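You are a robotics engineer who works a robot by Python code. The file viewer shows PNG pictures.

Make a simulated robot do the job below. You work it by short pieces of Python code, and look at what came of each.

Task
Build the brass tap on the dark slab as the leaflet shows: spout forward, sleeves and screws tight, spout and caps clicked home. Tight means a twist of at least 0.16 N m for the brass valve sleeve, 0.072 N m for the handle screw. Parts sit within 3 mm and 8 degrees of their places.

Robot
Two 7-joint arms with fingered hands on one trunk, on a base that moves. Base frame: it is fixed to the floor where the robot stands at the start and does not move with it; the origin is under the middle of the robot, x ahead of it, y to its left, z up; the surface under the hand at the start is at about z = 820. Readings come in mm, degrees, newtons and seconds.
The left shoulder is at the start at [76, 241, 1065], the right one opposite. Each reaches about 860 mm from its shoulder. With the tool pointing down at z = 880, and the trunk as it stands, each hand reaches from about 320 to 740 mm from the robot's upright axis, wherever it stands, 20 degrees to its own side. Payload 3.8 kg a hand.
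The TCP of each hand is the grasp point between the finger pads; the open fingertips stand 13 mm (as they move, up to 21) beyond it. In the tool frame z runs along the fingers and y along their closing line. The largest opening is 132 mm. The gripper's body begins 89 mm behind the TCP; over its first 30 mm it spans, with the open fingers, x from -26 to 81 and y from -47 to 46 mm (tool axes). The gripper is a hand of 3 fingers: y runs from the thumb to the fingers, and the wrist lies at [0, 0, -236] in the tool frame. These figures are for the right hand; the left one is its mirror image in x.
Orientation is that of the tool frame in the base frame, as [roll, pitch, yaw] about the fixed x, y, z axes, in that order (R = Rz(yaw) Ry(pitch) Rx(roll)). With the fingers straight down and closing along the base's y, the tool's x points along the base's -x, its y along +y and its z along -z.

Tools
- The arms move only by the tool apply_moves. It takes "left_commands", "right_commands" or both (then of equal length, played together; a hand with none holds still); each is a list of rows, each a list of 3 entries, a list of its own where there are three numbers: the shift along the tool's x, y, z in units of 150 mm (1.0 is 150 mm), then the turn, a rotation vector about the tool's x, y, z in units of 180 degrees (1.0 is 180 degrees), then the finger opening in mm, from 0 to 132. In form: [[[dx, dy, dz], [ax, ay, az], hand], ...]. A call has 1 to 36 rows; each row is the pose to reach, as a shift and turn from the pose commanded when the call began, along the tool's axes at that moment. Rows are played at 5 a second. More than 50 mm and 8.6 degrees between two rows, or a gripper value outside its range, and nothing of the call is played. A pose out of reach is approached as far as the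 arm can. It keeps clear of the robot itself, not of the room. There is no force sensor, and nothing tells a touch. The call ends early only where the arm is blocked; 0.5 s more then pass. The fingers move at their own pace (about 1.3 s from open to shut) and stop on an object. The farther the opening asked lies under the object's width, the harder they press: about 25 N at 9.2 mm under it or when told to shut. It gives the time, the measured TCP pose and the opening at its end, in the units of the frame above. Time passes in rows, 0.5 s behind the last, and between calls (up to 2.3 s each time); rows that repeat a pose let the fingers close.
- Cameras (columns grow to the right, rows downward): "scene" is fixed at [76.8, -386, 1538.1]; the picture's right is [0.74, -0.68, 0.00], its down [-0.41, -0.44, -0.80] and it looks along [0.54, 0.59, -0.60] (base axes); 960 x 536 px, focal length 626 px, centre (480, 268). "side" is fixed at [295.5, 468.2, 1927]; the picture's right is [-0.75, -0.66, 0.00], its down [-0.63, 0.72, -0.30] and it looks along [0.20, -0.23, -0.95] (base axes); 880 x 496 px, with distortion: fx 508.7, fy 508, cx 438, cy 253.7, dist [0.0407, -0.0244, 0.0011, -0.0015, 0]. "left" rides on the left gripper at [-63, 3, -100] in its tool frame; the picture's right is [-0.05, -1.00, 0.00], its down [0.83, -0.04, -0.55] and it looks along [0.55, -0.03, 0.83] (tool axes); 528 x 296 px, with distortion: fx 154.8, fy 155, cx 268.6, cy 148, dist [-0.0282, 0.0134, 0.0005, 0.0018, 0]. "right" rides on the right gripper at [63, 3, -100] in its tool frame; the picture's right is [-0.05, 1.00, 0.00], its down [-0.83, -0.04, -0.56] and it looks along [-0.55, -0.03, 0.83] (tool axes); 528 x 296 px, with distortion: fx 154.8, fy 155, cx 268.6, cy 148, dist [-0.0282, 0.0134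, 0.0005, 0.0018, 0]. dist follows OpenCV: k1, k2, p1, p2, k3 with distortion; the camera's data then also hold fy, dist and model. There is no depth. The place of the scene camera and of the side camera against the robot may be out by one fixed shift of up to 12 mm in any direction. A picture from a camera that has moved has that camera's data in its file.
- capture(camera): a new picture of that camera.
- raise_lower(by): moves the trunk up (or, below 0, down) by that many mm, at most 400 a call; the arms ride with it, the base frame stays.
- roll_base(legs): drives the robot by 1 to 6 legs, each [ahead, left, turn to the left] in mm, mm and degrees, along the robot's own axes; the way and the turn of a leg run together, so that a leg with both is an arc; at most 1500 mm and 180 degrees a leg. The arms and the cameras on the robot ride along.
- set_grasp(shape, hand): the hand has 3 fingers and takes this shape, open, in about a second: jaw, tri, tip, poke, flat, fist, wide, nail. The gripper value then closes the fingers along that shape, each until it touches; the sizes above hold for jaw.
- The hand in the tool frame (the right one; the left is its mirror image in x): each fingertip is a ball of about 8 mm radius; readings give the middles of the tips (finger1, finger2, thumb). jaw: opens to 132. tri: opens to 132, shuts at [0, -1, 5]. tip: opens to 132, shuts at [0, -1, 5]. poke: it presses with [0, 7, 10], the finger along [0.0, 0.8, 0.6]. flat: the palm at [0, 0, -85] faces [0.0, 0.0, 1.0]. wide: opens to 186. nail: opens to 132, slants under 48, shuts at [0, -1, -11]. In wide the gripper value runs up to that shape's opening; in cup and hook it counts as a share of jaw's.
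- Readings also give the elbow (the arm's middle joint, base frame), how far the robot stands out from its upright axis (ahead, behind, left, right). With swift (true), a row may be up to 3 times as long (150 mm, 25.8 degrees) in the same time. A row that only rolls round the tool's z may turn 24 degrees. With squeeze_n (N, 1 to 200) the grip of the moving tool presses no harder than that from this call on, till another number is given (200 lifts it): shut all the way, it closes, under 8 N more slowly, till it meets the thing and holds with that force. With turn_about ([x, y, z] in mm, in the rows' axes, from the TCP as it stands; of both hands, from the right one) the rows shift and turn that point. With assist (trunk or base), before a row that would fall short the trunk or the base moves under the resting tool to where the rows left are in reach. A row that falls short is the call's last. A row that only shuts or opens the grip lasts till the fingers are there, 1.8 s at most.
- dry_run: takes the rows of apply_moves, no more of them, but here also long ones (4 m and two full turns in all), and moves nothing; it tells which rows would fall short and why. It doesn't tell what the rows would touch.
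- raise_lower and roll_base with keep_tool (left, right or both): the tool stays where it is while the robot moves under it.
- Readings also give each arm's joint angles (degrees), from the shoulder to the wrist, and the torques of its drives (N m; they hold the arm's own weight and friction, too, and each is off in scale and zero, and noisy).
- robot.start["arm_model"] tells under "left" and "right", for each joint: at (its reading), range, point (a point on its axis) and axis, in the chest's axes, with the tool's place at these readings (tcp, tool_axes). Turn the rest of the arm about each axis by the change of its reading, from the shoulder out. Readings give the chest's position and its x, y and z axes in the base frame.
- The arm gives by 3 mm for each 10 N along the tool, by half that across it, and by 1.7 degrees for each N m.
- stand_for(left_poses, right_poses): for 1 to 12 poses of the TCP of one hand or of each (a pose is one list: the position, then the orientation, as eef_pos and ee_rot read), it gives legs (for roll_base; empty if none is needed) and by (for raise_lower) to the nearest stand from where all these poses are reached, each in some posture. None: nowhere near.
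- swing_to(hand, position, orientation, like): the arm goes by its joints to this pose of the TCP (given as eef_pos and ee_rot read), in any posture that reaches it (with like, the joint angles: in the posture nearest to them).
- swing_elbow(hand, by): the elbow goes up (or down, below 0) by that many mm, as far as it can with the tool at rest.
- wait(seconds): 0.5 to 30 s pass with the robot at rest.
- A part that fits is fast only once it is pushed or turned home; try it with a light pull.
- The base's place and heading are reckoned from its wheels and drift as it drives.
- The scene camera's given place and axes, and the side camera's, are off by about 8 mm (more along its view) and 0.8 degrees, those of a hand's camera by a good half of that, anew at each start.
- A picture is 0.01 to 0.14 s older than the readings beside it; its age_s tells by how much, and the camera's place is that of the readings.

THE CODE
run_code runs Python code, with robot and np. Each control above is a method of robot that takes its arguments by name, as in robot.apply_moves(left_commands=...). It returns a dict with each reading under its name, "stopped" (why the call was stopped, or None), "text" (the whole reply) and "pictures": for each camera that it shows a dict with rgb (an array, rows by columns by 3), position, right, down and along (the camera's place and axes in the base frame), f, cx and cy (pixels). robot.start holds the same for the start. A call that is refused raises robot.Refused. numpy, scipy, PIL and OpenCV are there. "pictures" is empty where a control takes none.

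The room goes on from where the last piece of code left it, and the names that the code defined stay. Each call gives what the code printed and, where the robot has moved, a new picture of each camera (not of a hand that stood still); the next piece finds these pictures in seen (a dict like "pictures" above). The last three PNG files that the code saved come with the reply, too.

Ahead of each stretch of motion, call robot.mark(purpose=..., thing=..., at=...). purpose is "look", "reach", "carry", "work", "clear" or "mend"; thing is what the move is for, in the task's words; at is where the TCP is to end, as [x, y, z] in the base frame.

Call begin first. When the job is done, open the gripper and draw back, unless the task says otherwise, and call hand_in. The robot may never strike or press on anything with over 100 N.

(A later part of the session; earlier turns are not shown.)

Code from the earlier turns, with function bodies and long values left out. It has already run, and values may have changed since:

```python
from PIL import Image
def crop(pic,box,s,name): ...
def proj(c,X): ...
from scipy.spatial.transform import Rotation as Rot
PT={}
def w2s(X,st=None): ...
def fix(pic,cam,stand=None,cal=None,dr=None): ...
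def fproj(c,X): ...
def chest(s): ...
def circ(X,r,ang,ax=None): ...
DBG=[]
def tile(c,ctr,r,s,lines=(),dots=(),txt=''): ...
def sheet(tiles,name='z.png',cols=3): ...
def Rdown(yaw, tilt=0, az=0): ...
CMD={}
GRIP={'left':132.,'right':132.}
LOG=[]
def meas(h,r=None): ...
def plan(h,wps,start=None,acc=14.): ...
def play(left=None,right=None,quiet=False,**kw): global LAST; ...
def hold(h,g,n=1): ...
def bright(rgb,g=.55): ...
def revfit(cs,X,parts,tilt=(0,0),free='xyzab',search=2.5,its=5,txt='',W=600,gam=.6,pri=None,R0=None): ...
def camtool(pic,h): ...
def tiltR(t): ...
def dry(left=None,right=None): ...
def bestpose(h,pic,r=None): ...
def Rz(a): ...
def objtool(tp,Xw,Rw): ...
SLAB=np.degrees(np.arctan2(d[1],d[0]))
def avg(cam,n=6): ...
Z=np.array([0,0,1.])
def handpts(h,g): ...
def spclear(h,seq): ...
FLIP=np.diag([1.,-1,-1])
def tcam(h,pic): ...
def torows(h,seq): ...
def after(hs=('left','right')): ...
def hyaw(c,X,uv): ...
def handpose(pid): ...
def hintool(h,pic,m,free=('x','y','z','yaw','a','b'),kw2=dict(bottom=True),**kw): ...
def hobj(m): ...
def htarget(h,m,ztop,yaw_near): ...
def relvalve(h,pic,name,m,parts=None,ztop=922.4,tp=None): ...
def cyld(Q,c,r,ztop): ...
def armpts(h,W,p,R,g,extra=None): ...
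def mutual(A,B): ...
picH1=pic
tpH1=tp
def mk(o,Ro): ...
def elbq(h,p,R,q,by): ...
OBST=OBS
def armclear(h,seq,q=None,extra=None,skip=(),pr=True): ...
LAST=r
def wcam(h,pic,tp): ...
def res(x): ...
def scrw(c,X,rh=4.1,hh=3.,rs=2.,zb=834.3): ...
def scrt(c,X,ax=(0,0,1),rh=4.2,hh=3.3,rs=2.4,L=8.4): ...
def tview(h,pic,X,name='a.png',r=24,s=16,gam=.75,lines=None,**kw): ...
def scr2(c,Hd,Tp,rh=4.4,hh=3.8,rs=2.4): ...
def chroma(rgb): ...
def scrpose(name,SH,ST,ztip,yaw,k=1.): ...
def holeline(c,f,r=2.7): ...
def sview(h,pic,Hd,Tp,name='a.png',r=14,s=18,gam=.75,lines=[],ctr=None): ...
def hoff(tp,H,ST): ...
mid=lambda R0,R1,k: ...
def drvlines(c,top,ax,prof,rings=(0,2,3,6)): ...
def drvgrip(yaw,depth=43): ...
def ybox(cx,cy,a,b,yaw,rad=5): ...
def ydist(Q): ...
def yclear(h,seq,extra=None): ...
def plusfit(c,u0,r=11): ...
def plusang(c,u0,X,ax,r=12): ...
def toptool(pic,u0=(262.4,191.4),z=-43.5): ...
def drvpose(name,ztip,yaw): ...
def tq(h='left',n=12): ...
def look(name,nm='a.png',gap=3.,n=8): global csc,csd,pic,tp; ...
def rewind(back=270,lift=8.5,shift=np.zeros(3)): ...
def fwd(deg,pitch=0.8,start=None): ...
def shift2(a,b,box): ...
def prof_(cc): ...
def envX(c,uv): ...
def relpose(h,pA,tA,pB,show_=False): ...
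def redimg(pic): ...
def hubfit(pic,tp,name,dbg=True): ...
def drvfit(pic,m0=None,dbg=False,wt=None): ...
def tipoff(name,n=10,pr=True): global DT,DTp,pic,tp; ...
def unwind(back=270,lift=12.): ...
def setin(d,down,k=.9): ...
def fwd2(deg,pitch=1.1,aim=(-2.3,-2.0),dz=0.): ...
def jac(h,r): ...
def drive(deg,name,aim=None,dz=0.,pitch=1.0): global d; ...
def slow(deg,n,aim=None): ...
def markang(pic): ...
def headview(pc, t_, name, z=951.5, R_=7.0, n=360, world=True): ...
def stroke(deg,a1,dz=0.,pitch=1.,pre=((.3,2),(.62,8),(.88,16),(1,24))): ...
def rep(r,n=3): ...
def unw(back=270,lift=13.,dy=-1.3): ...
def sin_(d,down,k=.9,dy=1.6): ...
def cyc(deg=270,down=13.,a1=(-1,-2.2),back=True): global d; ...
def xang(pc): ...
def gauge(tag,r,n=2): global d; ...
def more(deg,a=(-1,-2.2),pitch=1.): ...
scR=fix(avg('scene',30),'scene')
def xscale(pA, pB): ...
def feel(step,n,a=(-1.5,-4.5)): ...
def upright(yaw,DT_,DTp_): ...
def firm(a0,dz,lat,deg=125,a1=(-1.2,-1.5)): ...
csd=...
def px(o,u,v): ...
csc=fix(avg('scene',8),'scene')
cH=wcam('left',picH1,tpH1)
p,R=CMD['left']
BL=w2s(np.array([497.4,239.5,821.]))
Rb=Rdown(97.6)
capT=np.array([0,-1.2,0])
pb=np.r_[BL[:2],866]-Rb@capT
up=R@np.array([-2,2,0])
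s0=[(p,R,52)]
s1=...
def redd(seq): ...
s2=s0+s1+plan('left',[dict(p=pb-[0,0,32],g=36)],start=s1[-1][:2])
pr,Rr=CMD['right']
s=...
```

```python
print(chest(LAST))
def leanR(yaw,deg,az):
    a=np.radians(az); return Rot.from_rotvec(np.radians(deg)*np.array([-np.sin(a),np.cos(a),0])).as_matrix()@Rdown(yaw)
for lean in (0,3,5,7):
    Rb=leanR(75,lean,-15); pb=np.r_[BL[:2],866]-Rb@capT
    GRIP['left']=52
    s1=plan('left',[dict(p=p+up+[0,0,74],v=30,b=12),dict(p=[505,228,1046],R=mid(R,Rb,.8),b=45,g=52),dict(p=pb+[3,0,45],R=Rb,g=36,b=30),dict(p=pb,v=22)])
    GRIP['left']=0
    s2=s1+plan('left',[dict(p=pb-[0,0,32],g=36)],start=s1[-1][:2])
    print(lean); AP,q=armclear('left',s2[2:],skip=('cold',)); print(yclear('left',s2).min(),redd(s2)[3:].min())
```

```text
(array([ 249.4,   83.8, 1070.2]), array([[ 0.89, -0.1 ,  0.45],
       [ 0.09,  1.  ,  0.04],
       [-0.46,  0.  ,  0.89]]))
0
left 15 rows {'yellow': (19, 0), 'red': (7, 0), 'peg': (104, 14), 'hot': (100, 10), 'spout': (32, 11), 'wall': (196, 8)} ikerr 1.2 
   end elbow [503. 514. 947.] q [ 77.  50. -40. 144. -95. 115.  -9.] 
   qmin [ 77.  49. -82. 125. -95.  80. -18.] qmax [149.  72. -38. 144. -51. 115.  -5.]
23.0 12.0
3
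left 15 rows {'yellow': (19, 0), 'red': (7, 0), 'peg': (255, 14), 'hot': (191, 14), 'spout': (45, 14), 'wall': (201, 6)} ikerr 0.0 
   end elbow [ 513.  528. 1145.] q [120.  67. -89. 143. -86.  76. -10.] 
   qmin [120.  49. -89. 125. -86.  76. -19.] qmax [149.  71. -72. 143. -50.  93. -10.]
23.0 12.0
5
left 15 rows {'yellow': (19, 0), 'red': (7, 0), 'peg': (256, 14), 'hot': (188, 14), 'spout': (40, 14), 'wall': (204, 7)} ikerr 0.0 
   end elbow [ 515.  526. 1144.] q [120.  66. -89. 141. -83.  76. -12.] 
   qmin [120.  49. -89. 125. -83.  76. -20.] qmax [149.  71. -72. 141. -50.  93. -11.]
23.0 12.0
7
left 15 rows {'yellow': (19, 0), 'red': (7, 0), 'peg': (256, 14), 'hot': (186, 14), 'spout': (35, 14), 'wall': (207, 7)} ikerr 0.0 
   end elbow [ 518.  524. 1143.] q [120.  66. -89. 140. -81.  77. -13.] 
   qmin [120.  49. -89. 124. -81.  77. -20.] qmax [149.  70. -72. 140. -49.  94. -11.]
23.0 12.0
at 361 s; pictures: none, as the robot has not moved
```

```python
Rb=leanR(75,4.5,-15); capT=np.array([0,-1.2,5.]); 
pg=np.r_[BL[:2],830.2]-Rb@capT; pb=pg+[0,0,30]
robot.mark(purpose='clear',thing='screwdriver: let go in its hole',at=list(map(float,p)))
r=play(left=[(p,R,52)],quiet=True); print(r['left_width'])
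s1=plan('left',[dict(p=p+up+[0,0,76],v=30,b=12),dict(p=[503,228,1046],R=mid(R,Rb,.8),b=45,g=52),dict(p=pb+[2,0,45],R=Rb,g=37,b=30),dict(p=pb,v=22)])
print(yclear('left',s1),redd(s1))
if dry(left=s1):
    robot.mark(purpose='reach',thing='blue cap',at=list(map(float,pg)))
    r=play(left=s1)
pic=avg('left',8); tp=bestpose('left',pic); crop(pic,(200,60,340,200),6,'c1.png')
```

```text
52.3
[23. 23. 24. 30. 45. 53. 51. 41. 40. 42. 43. 43. 43.] [ 8.  9. 10. 19. 13. 28. 38. 28. 31. 33. 34. 34. 34.]
every row is in reach
left t=365.0 p=[504.1 240.9 866.5] err=[ 2.15 -0.86  1.32] rerr=[0.17, -0.15, -0.12] w=36.9 elb=[508.4, 528.1, 1162.3]
   q=[123.9, 67.6, -86.3, 141.0, -77.4, 78.1, -12.5] tips=[[-11.9, 25.5, 5.5], [12.2, 25.8, 4.8], [1.1, -27.1, 3.4]]
   tq=[10.03, 2.65, 4.8, -0.83, -0.01, 0.01, 0.01]
at 365 s; pictures: scene, left, side, c1.png
```

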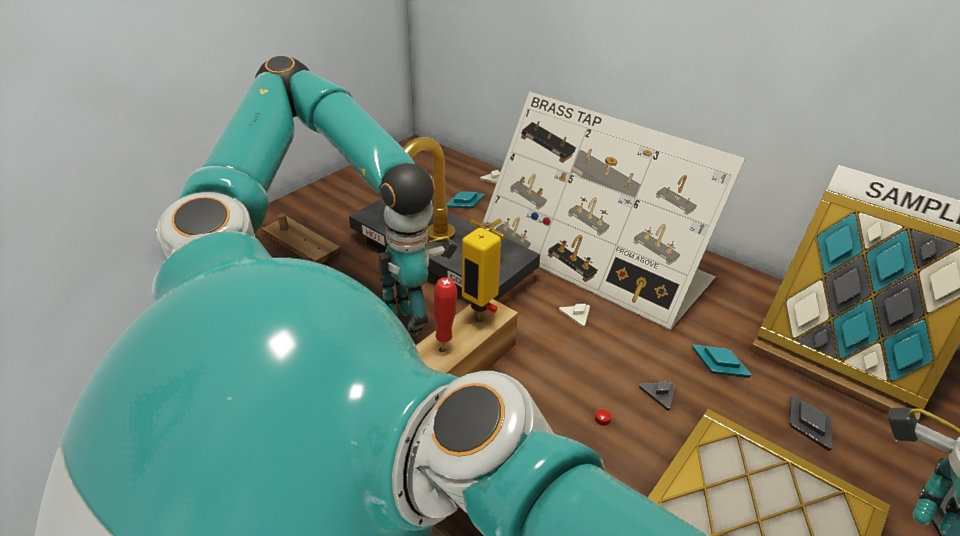

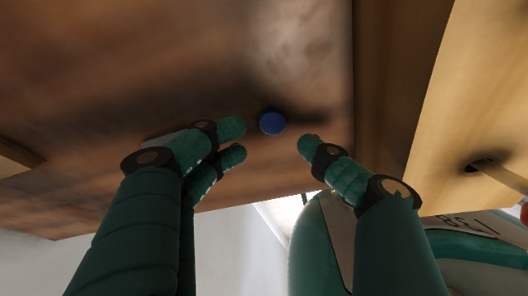

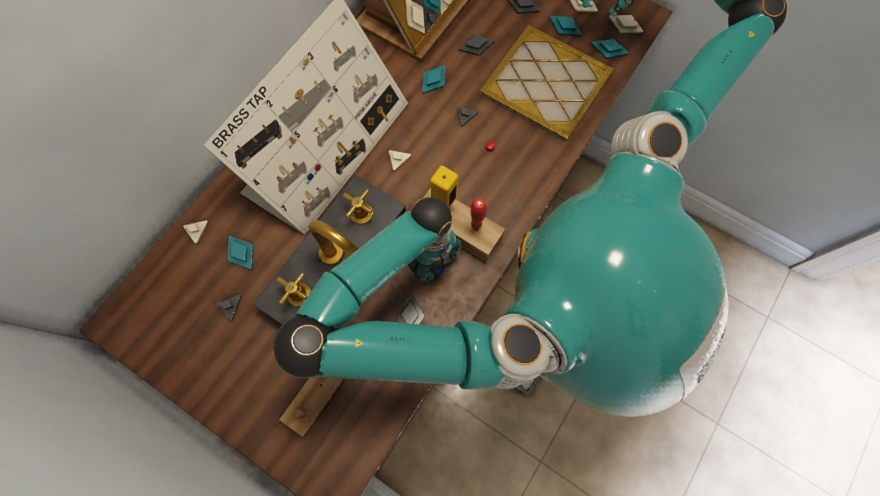

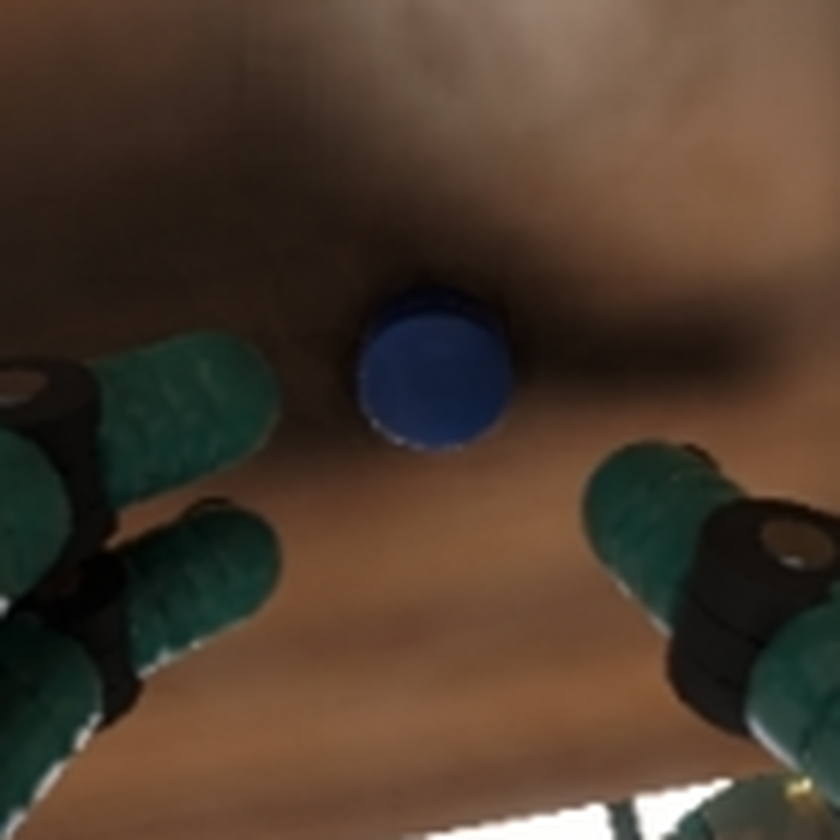

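```python
def capimg(pc,col):
    I=pc['rgb'].astype(np.float32)+4; s=I.sum(2)
    g=(I[...,2]-I[...,0]*.5-I[...,1]*.5)/s if col=='blue' else (I[...,0]-2*I[...,1])/s
    return np.dstack([np.clip(128+g*300,0,255).astype(np.uint8)]*3)
def capfit(pc,o,Ro,free='xy',search=3.,r=11.5,h=10.,arcs=None):
    m=mk(o,Ro); arcs=[(0,354)] if arcs is None else arcs
    c=tcam('left',pc); c['rgb']=bright(pc['rgb'],.55)
    return revfit(c,o,[(r,h,arcs,None)],tilt=(m['a'],m['b']),free=free,R0=FLIP,search=search,W=500,gam=1)
o,Ro=objtool(tp,np.array([497.4,239.5,821.]),np.eye(3)); print(o)
DBG.clear()
for fr in ('xy','xyz'):
    f,e=capfit(pic,o,Ro,fr); print(f,e,'stand',tp[0]+tp[1]@f[:3])
sheet(DBG,'c2.png',2); print(tp[0],meas('left')[0],camtool(pic,'left')[0])
```

```text
[-0.88 -0.86 44.54]
[-1.56 -0.99 44.54  0.23 -4.39] 0.16 stand [501.89 240.39 820.95]
[-1.05 -1.01 45.86  0.23 -4.39] 0.15 stand [501.29 240.54 819.67]
[503.89 240.69 865.48] [504.1 240.9 866.5] [503.67 240.49 864.46]
at 365 s; pictures: c2.png
```

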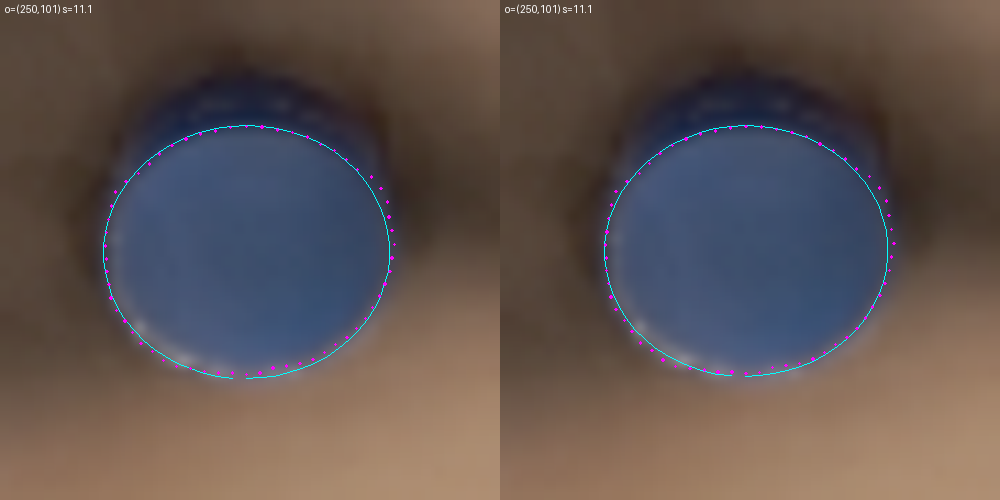

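```python
capT=np.array([0,1.5,5.]); err=tp[0]-CMD['left'][0]
pg=np.array([501.9,240.4,830.0])-Rb@capT-err*[.8,.8,1]; print(pg,err)
s=plan('left',[dict(p=pg+[0,0,10],v=14,b=4),dict(p=pg,v=6,g=33)])
r=play(left=s)
pic=avg('left',6); tp=bestpose('left',pic); o,Ro=objtool(tp,np.array([497.6,240.,821.]),np.eye(3)); DBG.clear(); f,e=capfit(pic,o,Ro,'xy'); print(o,f,e,tp[0],'axis at tips',f[:3]+Ro[:,2]*9)
if np.hypot(*((f[:3]+Ro[:,2]*9)[:2]-[0,1.5]))<3 and tp[0][2]<836.6:
    r=play(left=hold('left',0),squeeze_n=12)
    pic=avg('left',6); f,e=capfit(pic,o,Ro,'xy'); print(f,e)
sheet(DBG,'c2.png',2)
```

```text
[500.34 239.7  834.69] [ 1.93 -1.07  0.29]
left t=366.4 p=[502.3 239.8 836.5] err=[1.96 0.1  1.81] rerr=[0.04, -0.22, 0.09] w=31.7 elb=[518.8, 522.7, 1148.2]
   q=[121.8, 65.9, -90.0, 141.7, -83.1, 75.6, -10.5] tips=[[-13.0, 25.0, 6.2], [12.0, 25.4, 6.4], [-0.6, -25.7, 3.8]]
   tq=[9.57, 2.16, 4.39, -0.3, -0.14, -0.05, 0.02]
[-0.08  0.93 14.55] [-1.57  0.32 14.55  0.17 -4.29] 0.2 [502.19 240.01 835.52] axis at tips [-0.9   0.34  5.58]
left t=367.7 p=[502.4 239.6 836.1] err=[ 2.06 -0.1   1.41] rerr=[-0.03, -0.1, -0.0] w=13.5 elb=[518.0, 522.2, 1144.1]
   q=[121.6, 66.1, -89.9, 141.6, -83.0, 75.4, -10.8] tips=[[-12.4, 15.1, 5.3], [11.5, 13.1, 6.1], [-0.2, -15.8, 4.1]]
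   tq=[9.27, 2.19, 4.22, -0.44, -0.03, -0.1, -0.06]
[-1.68  1.38 14.55  0.17 -4.29] 0.36
at 368 s; pictures: scene, left, side, c2.png
```

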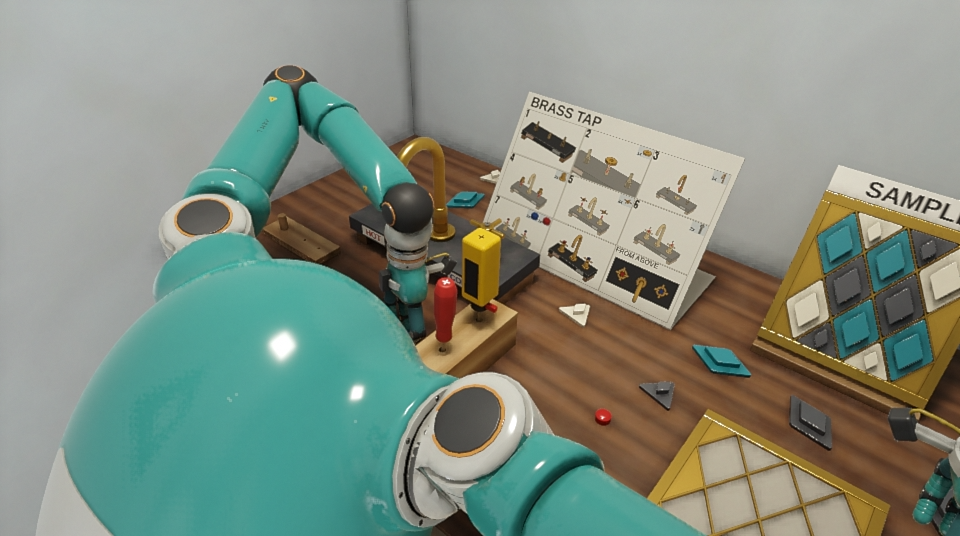

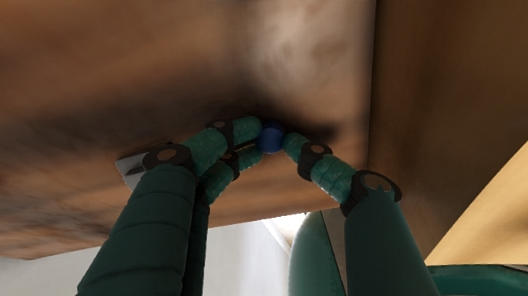

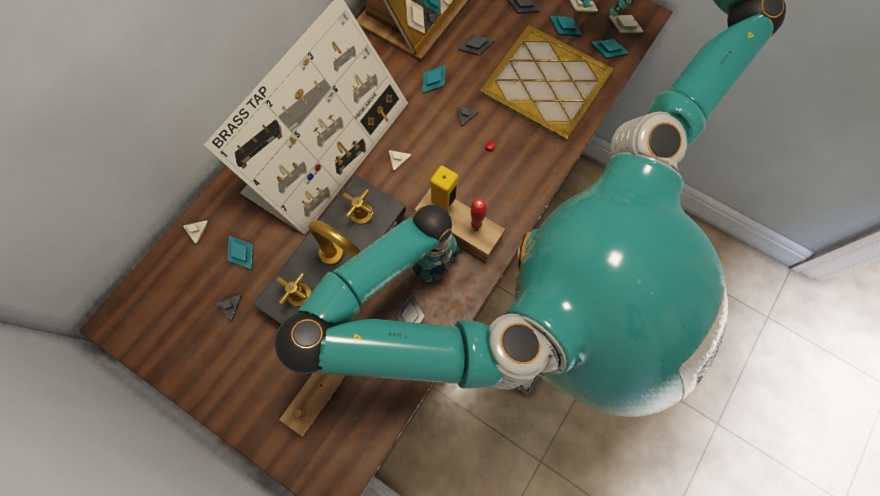

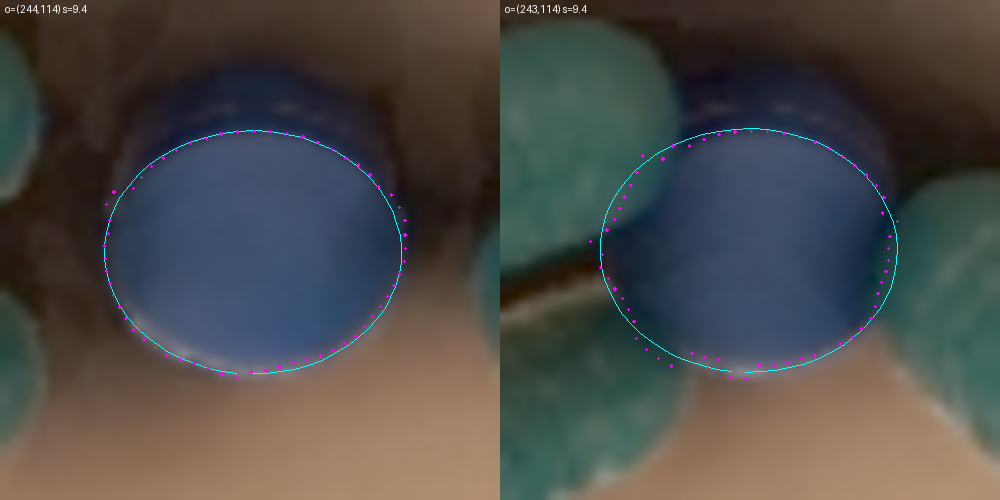

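```python
picB0=pic; p,R=CMD['left']; Rcap=Ro.copy()
pcold=w2s(np.r_[PT['cold_top'][:2],947.4])
robot.mark(purpose='carry',thing='blue cap to the cold handle',at=list(map(float,pcold+[0,0,14.5])))
r=play(left=[(p+[0,0,z],R,0) for z in (4,12,22,32,38)])
pic=avg('left',8); tp=bestpose('left',pic); DBG.clear()
arcs=[(-25,25),(150,235)]
for pc in (picB0,pic):
    f,e=capfit(pc,np.array([-1.6,1.3,14.55]),Rcap,'xy',search=2); print(f,e)
sheet(DBG,'c2.png',2)
```

```text
left t=369.1 p=[502.8 239.3 874.4] err=[ 2.46 -0.4   1.71] rerr=[-0.12, -0.07, 0.01] w=13.4 elb=[505.5, 525.9, 1167.8]
   q=[125.5, 68.0, -85.6, 140.9, -75.0, 78.3, -12.9] tips=[[-12.4, 15.1, 5.3], [11.5, 13.1, 6.1], [-0.2, -15.8, 4.1]]
   tq=[10.01, 2.79, 4.85, -1.02, 0.06, 0.07, -0.03]
[-1.68  1.38 14.55  0.17 -4.29] 0.36
[-1.51  0.92 14.55  0.17 -4.29] 0.3
at 369 s; pictures: scene, left, side, c2.png
```

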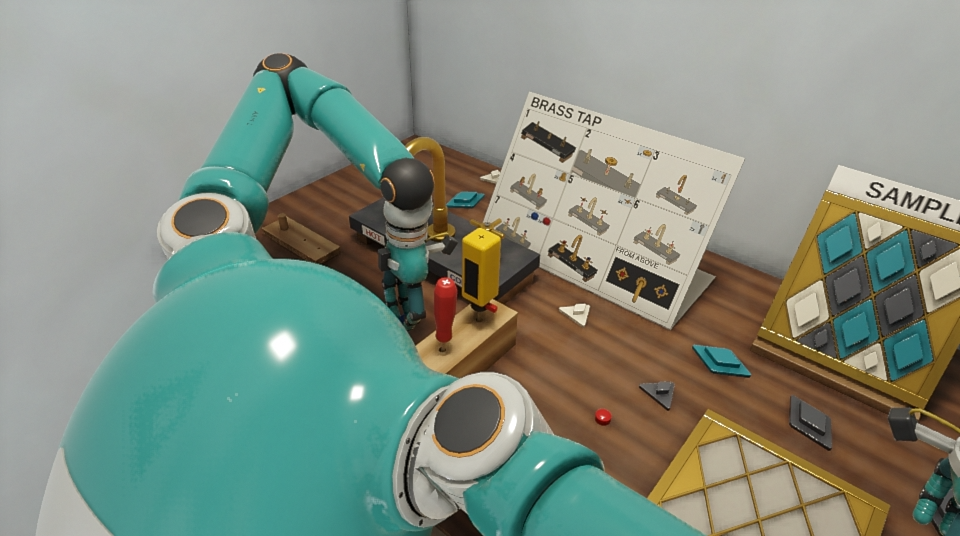

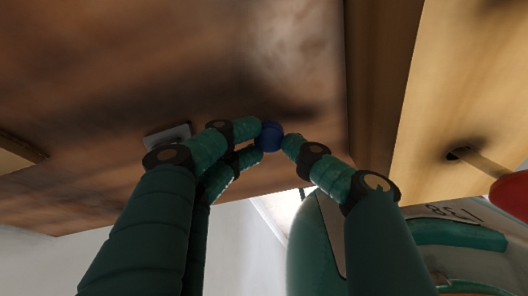

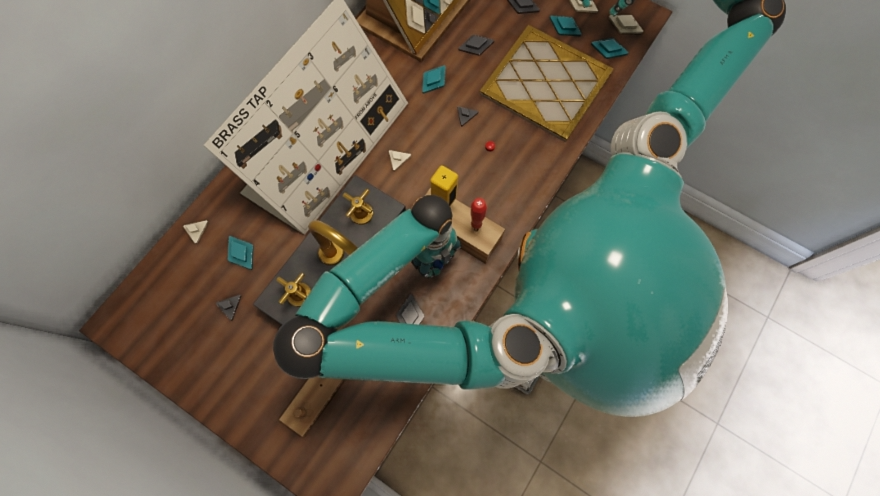

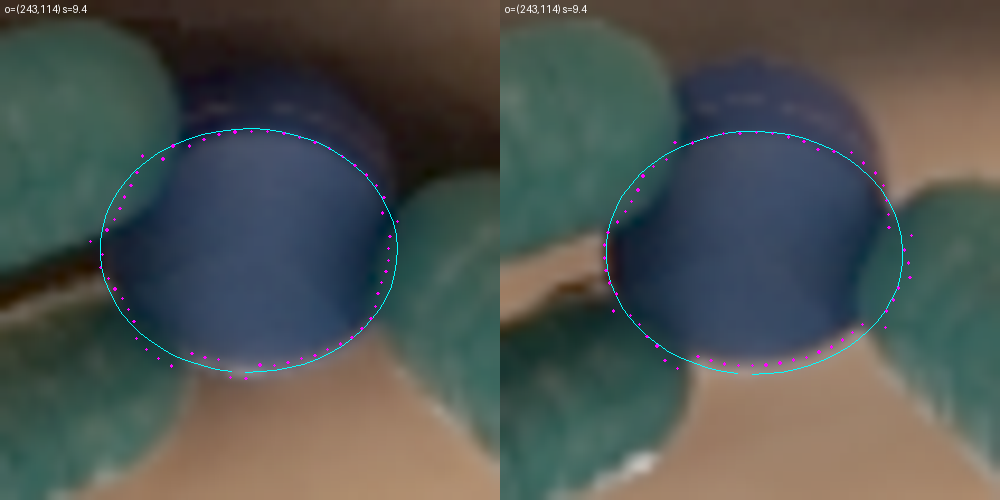

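```python
picB1=pic; r=robot.wait(seconds=1.5); print(r['left_width'],r['left_fingertips']); picB2=avg('left',16)
def capfull(pc,o,Ro,free='xyzab',W=620,pri=(.02,.02,.15,.01,.01)):
    m=mk(o,Ro); c=tcam('left',pc); c['rgb']=bright(pc['rgb'],.5)
    return revfit(c,o,[(11.5,10.,[(-38,22),(140,205),(262,285)] if 0 else ARC_T,None),(11.5,0.,ARC_B,None)],tilt=(m['a'],m['b']),free=free,R0=FLIP,search=1.8,W=W,gam=1,pri=pri)
ts=[]
for pc in (picB0,picB1,picB2):
    ts.append(Image.fromarray(bright(pc['rgb'][108:168,240:300],.5)).resize((660,660),Image.BICUBIC))
sheet(ts,'c2.png',3)
c=tcam('left',picB2); o=np.array([-1.6,1.3,14.55]); v=(Rcap.T@(o-c['position'])); a0=np.degrees(np.arctan2(v[1],v[0]))
print([(a,((fproj(c,circ(o+Rcap[:,2]*10,11.5,np.array([a0+a]),Rcap))[0]-[239.5,107.5])*11).round().tolist()) for a in range(0,360,30)])
```

```text
13.4 [[-12.4, 15.1, 5.3], [11.5, 13.1, 6.1], [-0.2, -15.8, 4.1]]
[(0, [321.0, 501.0]), (30, [403.0, 486.0]), (60, [468.0, 440.0]), (90, [497.0, 372.0]), (120, [480.0, 298.0]), (150, [418.0, 241.0]), (180, [327.0, 217.0]), (210, [235.0, 237.0]), (240, [171.0, 292.0]), (270, [151.0, 364.0]), (300, [177.0, 433.0]), (330, [239.0, 482.0])]
at 371 s; pictures: scene, side, c2.png
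```

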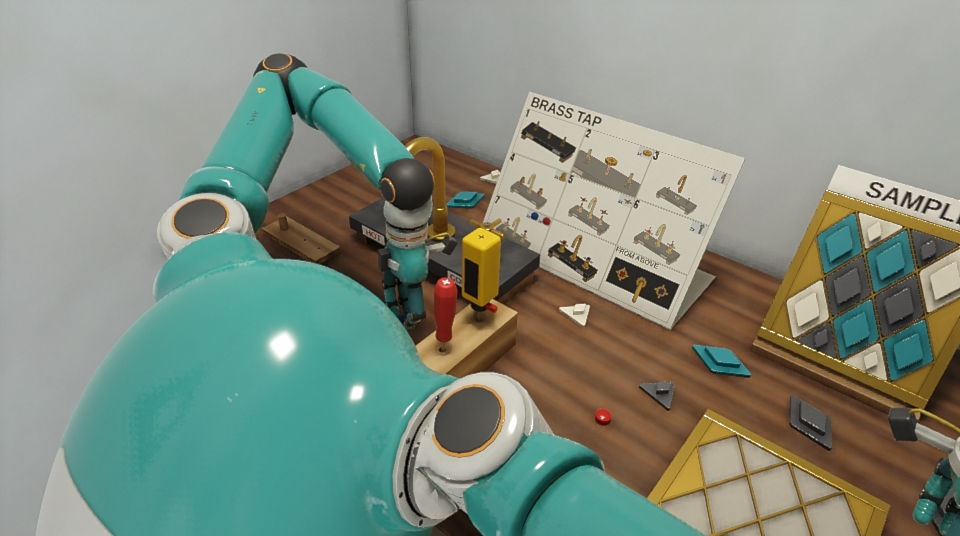

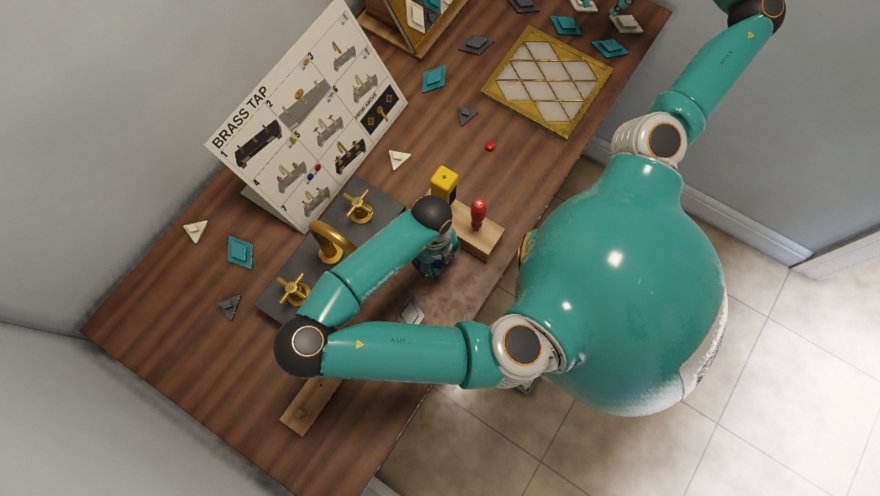

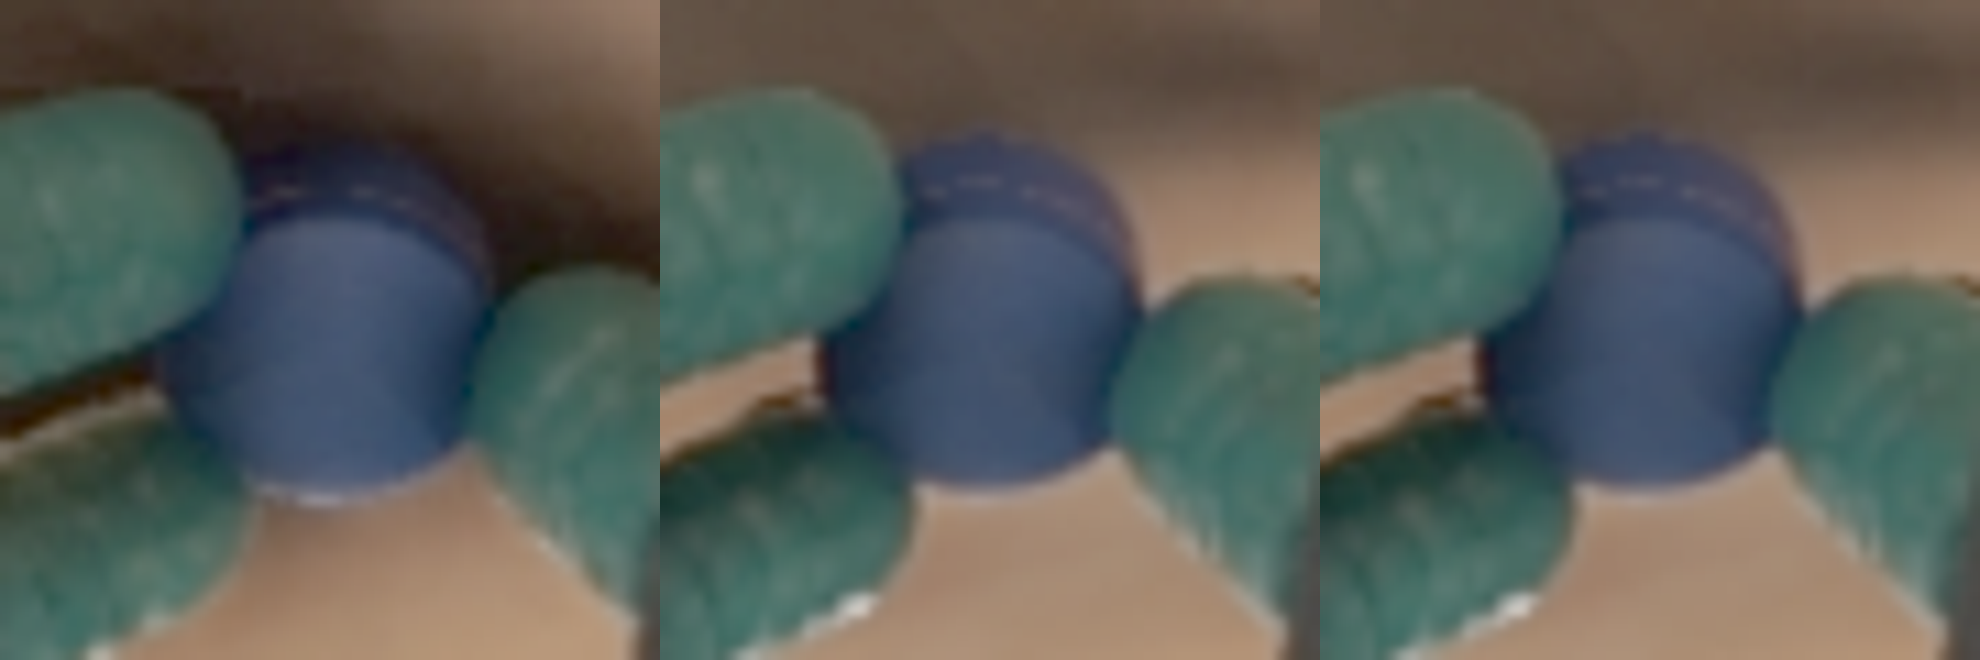

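```python
ARC_T=[(-18,42),(112,205),(264,282)]; ARC_B=[(108,208)]
DBG.clear()
for pc in (picB0,picB1,picB2):
    f,e=capfull(pc,np.array([-1.6,1.3,14.55]),Rcap); print(f,e)
sheet(DBG,'c2.png',3)
```

```text
[-0.99  1.05 16.54 -0.31 -6.02] 0.1
[-1.31  1.74 16.25 -3.66 -6.63] 0.07
[-1.34  1.74 16.21 -3.72 -6.56] 0.06
at 371 s; pictures: c2.png
```

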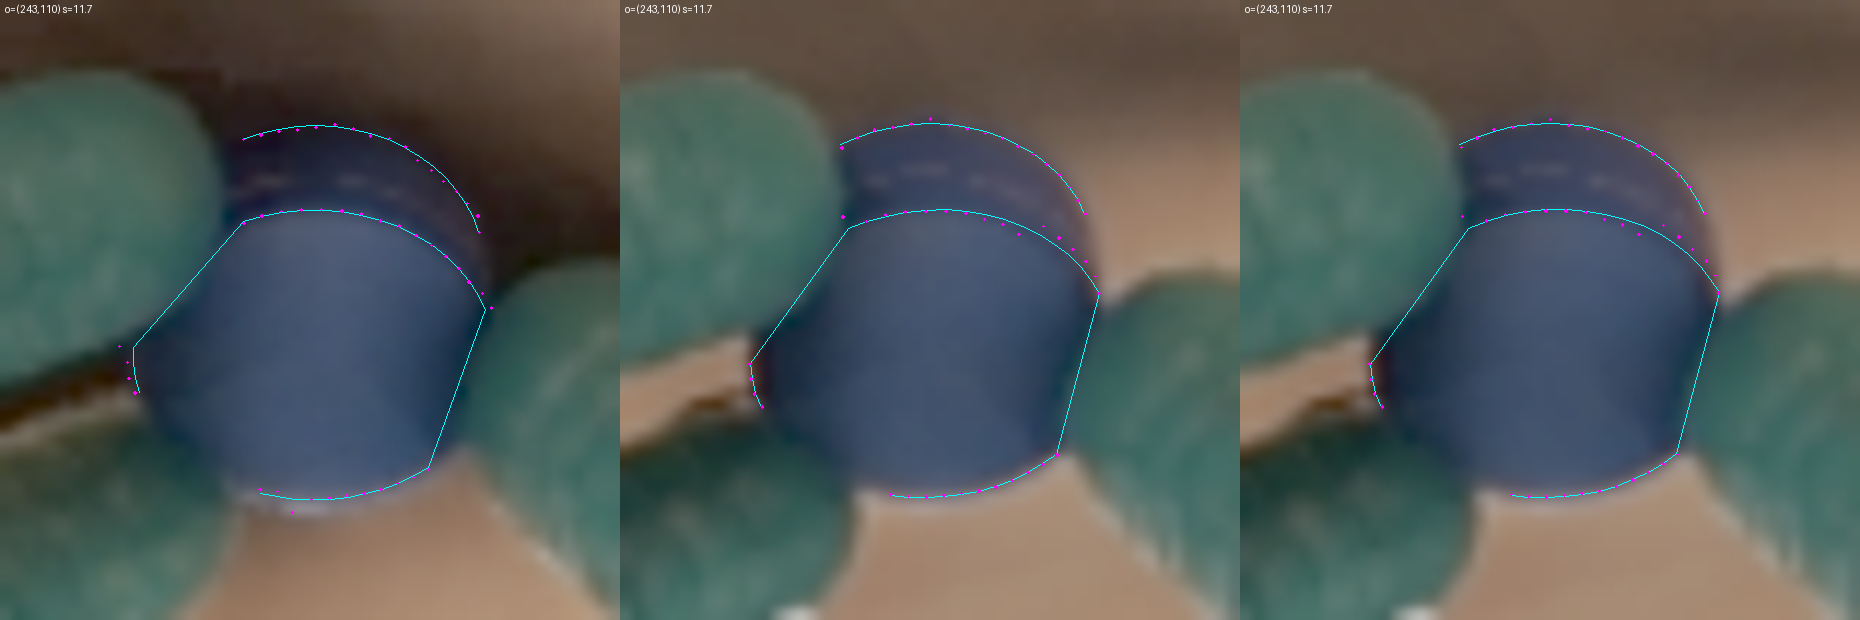

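```python
cO=np.array([-1.95,2.0,14.6]); cR=tiltR((-3.2,-4.9))@FLIP
def levelR(yaw,cR):
    R=Rdown(yaw); return Rot.align_vectors([Z],[R@cR[:,2]])[0].as_matrix()@R
print('ball heights',[(np.array(t)-cO)@cR[:,2] for t in LAST['left_fingertips']])
Rp=levelR(75,cR); ph=pcold+[0,0,16]-Rp@cO; print(ph)
p,R=CMD['left']
s=plan('left',[dict(p=[545,246,985],R=mid(R,Rp,.4),b=60,v=38),dict(p=ph+[-10,0,22],R=Rp,b=30),dict(p=ph,v=16)])
AP,q=armclear('left',s,skip=('cold','hot')); print(yclear('left',s),spclear('left',s)); print(np.array([x[0] for x in s]).round().tolist()); dry(left=s)
```

```text
ball heights [np.float64(7.629014924603913), np.float64(8.985094290722609), np.float64(11.58708724015532)]
[703.98 263.61 978.2 ]
left 11 rows {'yellow': (19, 4), 'red': (35, 0), 'peg': (280, 0), 'spout': (43, 5), 'wall': (199, 3)} ikerr 0.0 
   end elbow [ 528.  492. 1184.] q [129.  61. -82.  91. -66.  96. -51.] 
   qmin [126.  61. -85.  91. -74.  79. -51.] qmax [133.  72. -79. 141. -60.  97. -13.]
[ 41.  42.  41.  33.  31.  33.  56.  81.  97. 105. 107.] [91. 84. 72. 56. 44. 39. 47. 41. 39. 41. 41.]
[[503.0, 240.0, 879.0], [510.0, 241.0, 896.0], [521.0, 243.0, 926.0], [539.0, 245.0, 957.0], [567.0, 249.0, 981.0], [605.0, 253.0, 991.0], [644.0, 258.0, 995.0], [674.0, 261.0, 998.0], [692.0, 263.0, 995.0], [701.0, 264.0, 984.0], [704.0, 264.0, 978.0]]
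every row is in reach
at 371 s; pictures: scene, side
```

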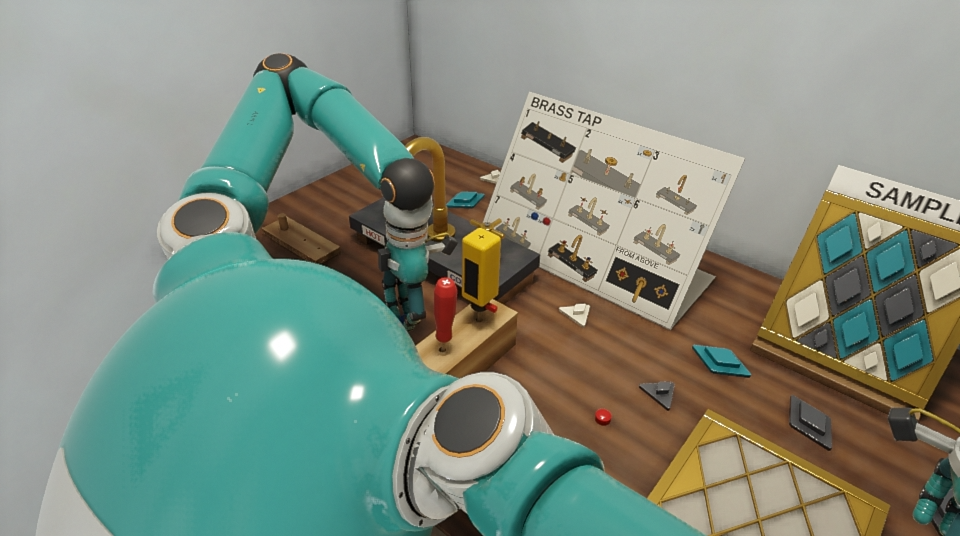

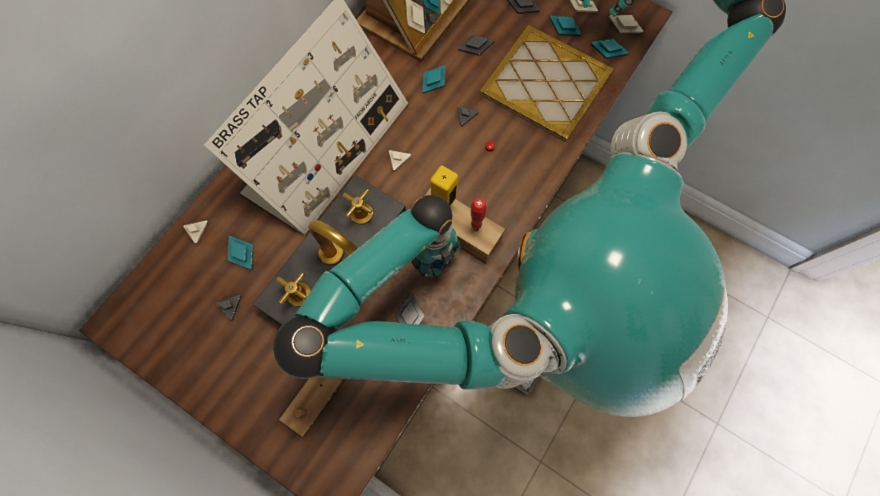

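```python
r=play(left=s)
def caplook(name,nm='c2.png',n=10):
    global pic,tp,csc,csd
    pic=avg('left',n); tp=bestpose('left',pic); csc=fix(avg('scene',n),'scene'); csd=fix(avg('side',n),'side')
    o,Ro=objtool(tp,np.r_[PT[name][:2],947.4],Rz(SLAB)); print('hub in tool',o,'cap in tool',cO,'world off',tp[1]@(o-cO))
    c=tcam('left',pic); ang=np.arange(0,361,10.)
    Ls=[fproj(c,circ(o,11.76,ang,Ro)),fproj(c,circ(o+Ro[:,2]*3.8,4.4,ang,Ro)),fproj(c,circ(cO,11.5,ang,cR)),fproj(c,circ(cO+cR[:,2]*10,11.5,ang,cR))]
    cb=dict(c,rgb=bright(pic['rgb'],.6)); u=proj(c,cO)
    ts=[tile(cb,u,42,7,[],np.zeros((0,2)),''),tile(cb,u,42,7,Ls,np.zeros((0,2)),'')]
    for c_ in ((csc,) if name=='cold_top' else (csd,)): ts.append(tile(dict(c_,rgb=bright(c_['rgb'],.8)),proj(c_,np.r_[PT[name][:2],955]),20,14.5,[fproj(c_,circ(np.r_[PT[name][:2],947.4],11.76,ang,np.eye(3)))],np.zeros((0,2)),''))
    sheet(ts,nm,3); return o,Ro
o,Ro=caplook('cold_top')
```

```text
left t=373.3 p=[704.7 262.1 978.4] err=[ 0.72 -1.51  0.2 ] rerr=[0.09, 0.29, 0.04] w=13.4 elb=[528.9, 486.4, 1186.4]
   q=[128.0, 60.2, -81.2, 90.7, -66.6, 95.7, -51.1] tips=[[-12.4, 15.1, 5.3], [11.5, 13.1, 6.1], [-0.2, -15.8, 4.1]]
   tq=[13.59, 3.22, 6.07, -1.11, -0.06, -0.01, 0.04]
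hub in tool [-1.8   4.13 29.95] cap in tool [-1.95  2.   14.6 ] world off [ -1.16   1.63 -15.37]
at 373 s; pictures: scene, left, side, c2.png
```

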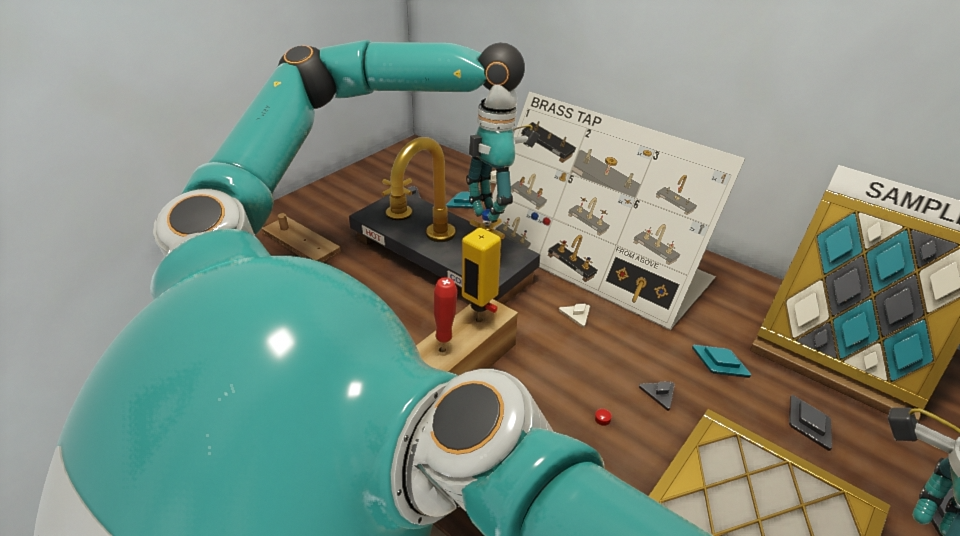

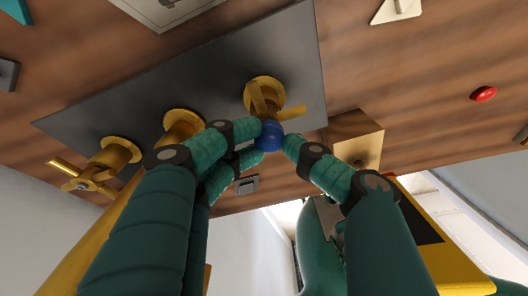

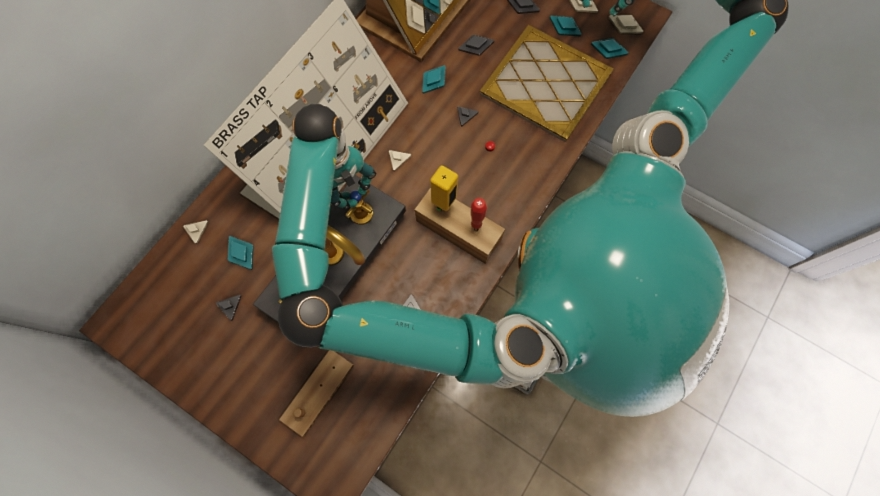

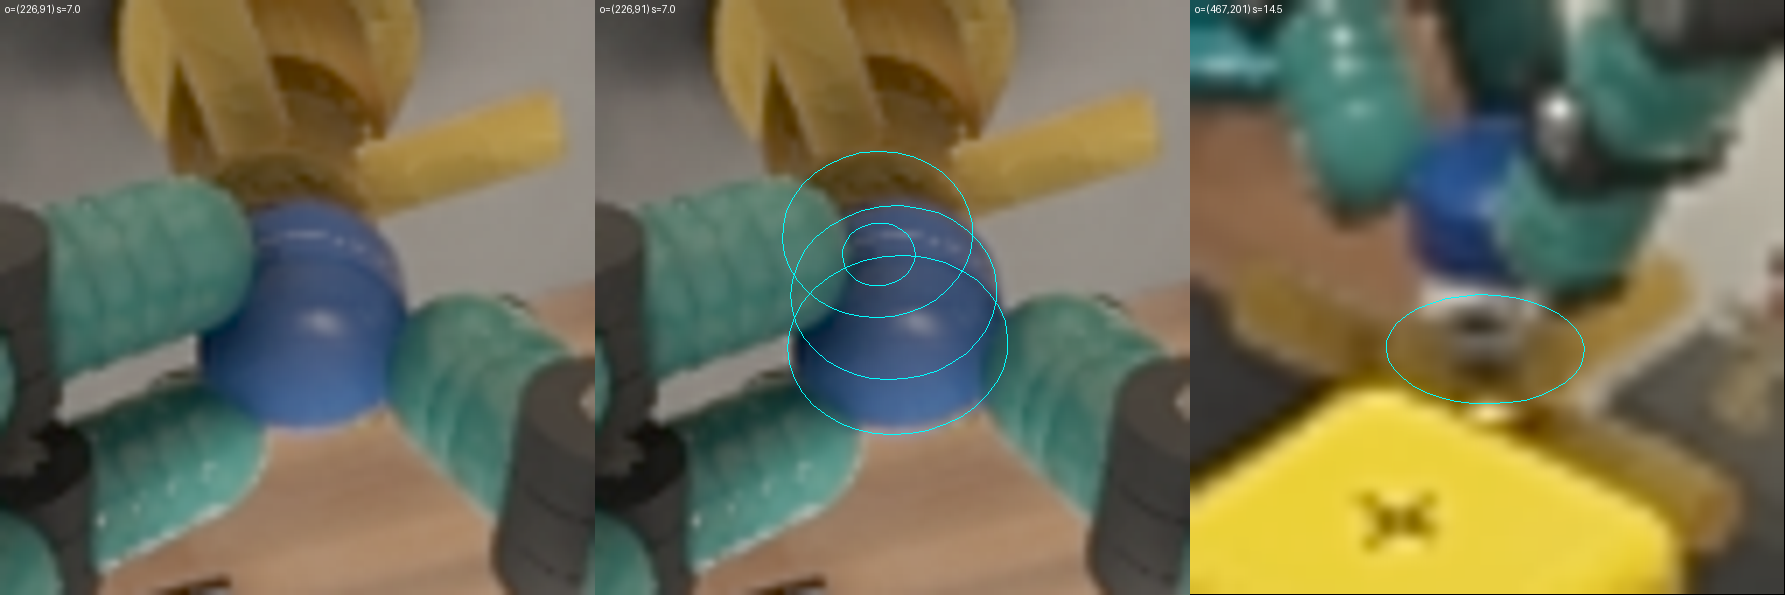

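```python
p,R=CMD['left']; sh=np.array([-1.4,1.8,0]); TQ0=np.mean([r['left_joint torques'],robot.wait(seconds=.5)['left_joint torques']],0)
s=[(p+sh*a-[0,0,z],R,0) for a,z in ((.7,2.5),(1,7),(1,11),(1,14),(1,16))]
r=play(left=s); print(np.array(r['left_joint torques'])-TQ0); o,Ro=caplook('cold_top')
```

```text
left t=374.9 p=[705.  263.3 962.7] err=[ 2.42 -2.11  0.5 ] rerr=[0.03, 0.1, 0.04] w=13.5 elb=[530.3, 493.1, 1176.8]
   q=[126.5, 60.8, -81.5, 92.4, -67.6, 94.2, -50.8] tips=[[-12.4, 15.1, 5.3], [11.5, 13.1, 6.1], [-0.2, -15.8, 4.1]]
   tq=[12.16, 2.9, 5.36, -0.92, -0.02, 0.1, 0.01]
[-1.71 -0.69 -0.8   0.29 -0.01  0.08 -0.02]
hub in tool [-1.39  1.5  15.11] cap in tool [-1.95  2.   14.6 ] world off [-0.71 -0.35 -0.43]
at 375 s; pictures: scene, left, side, c2.png
```

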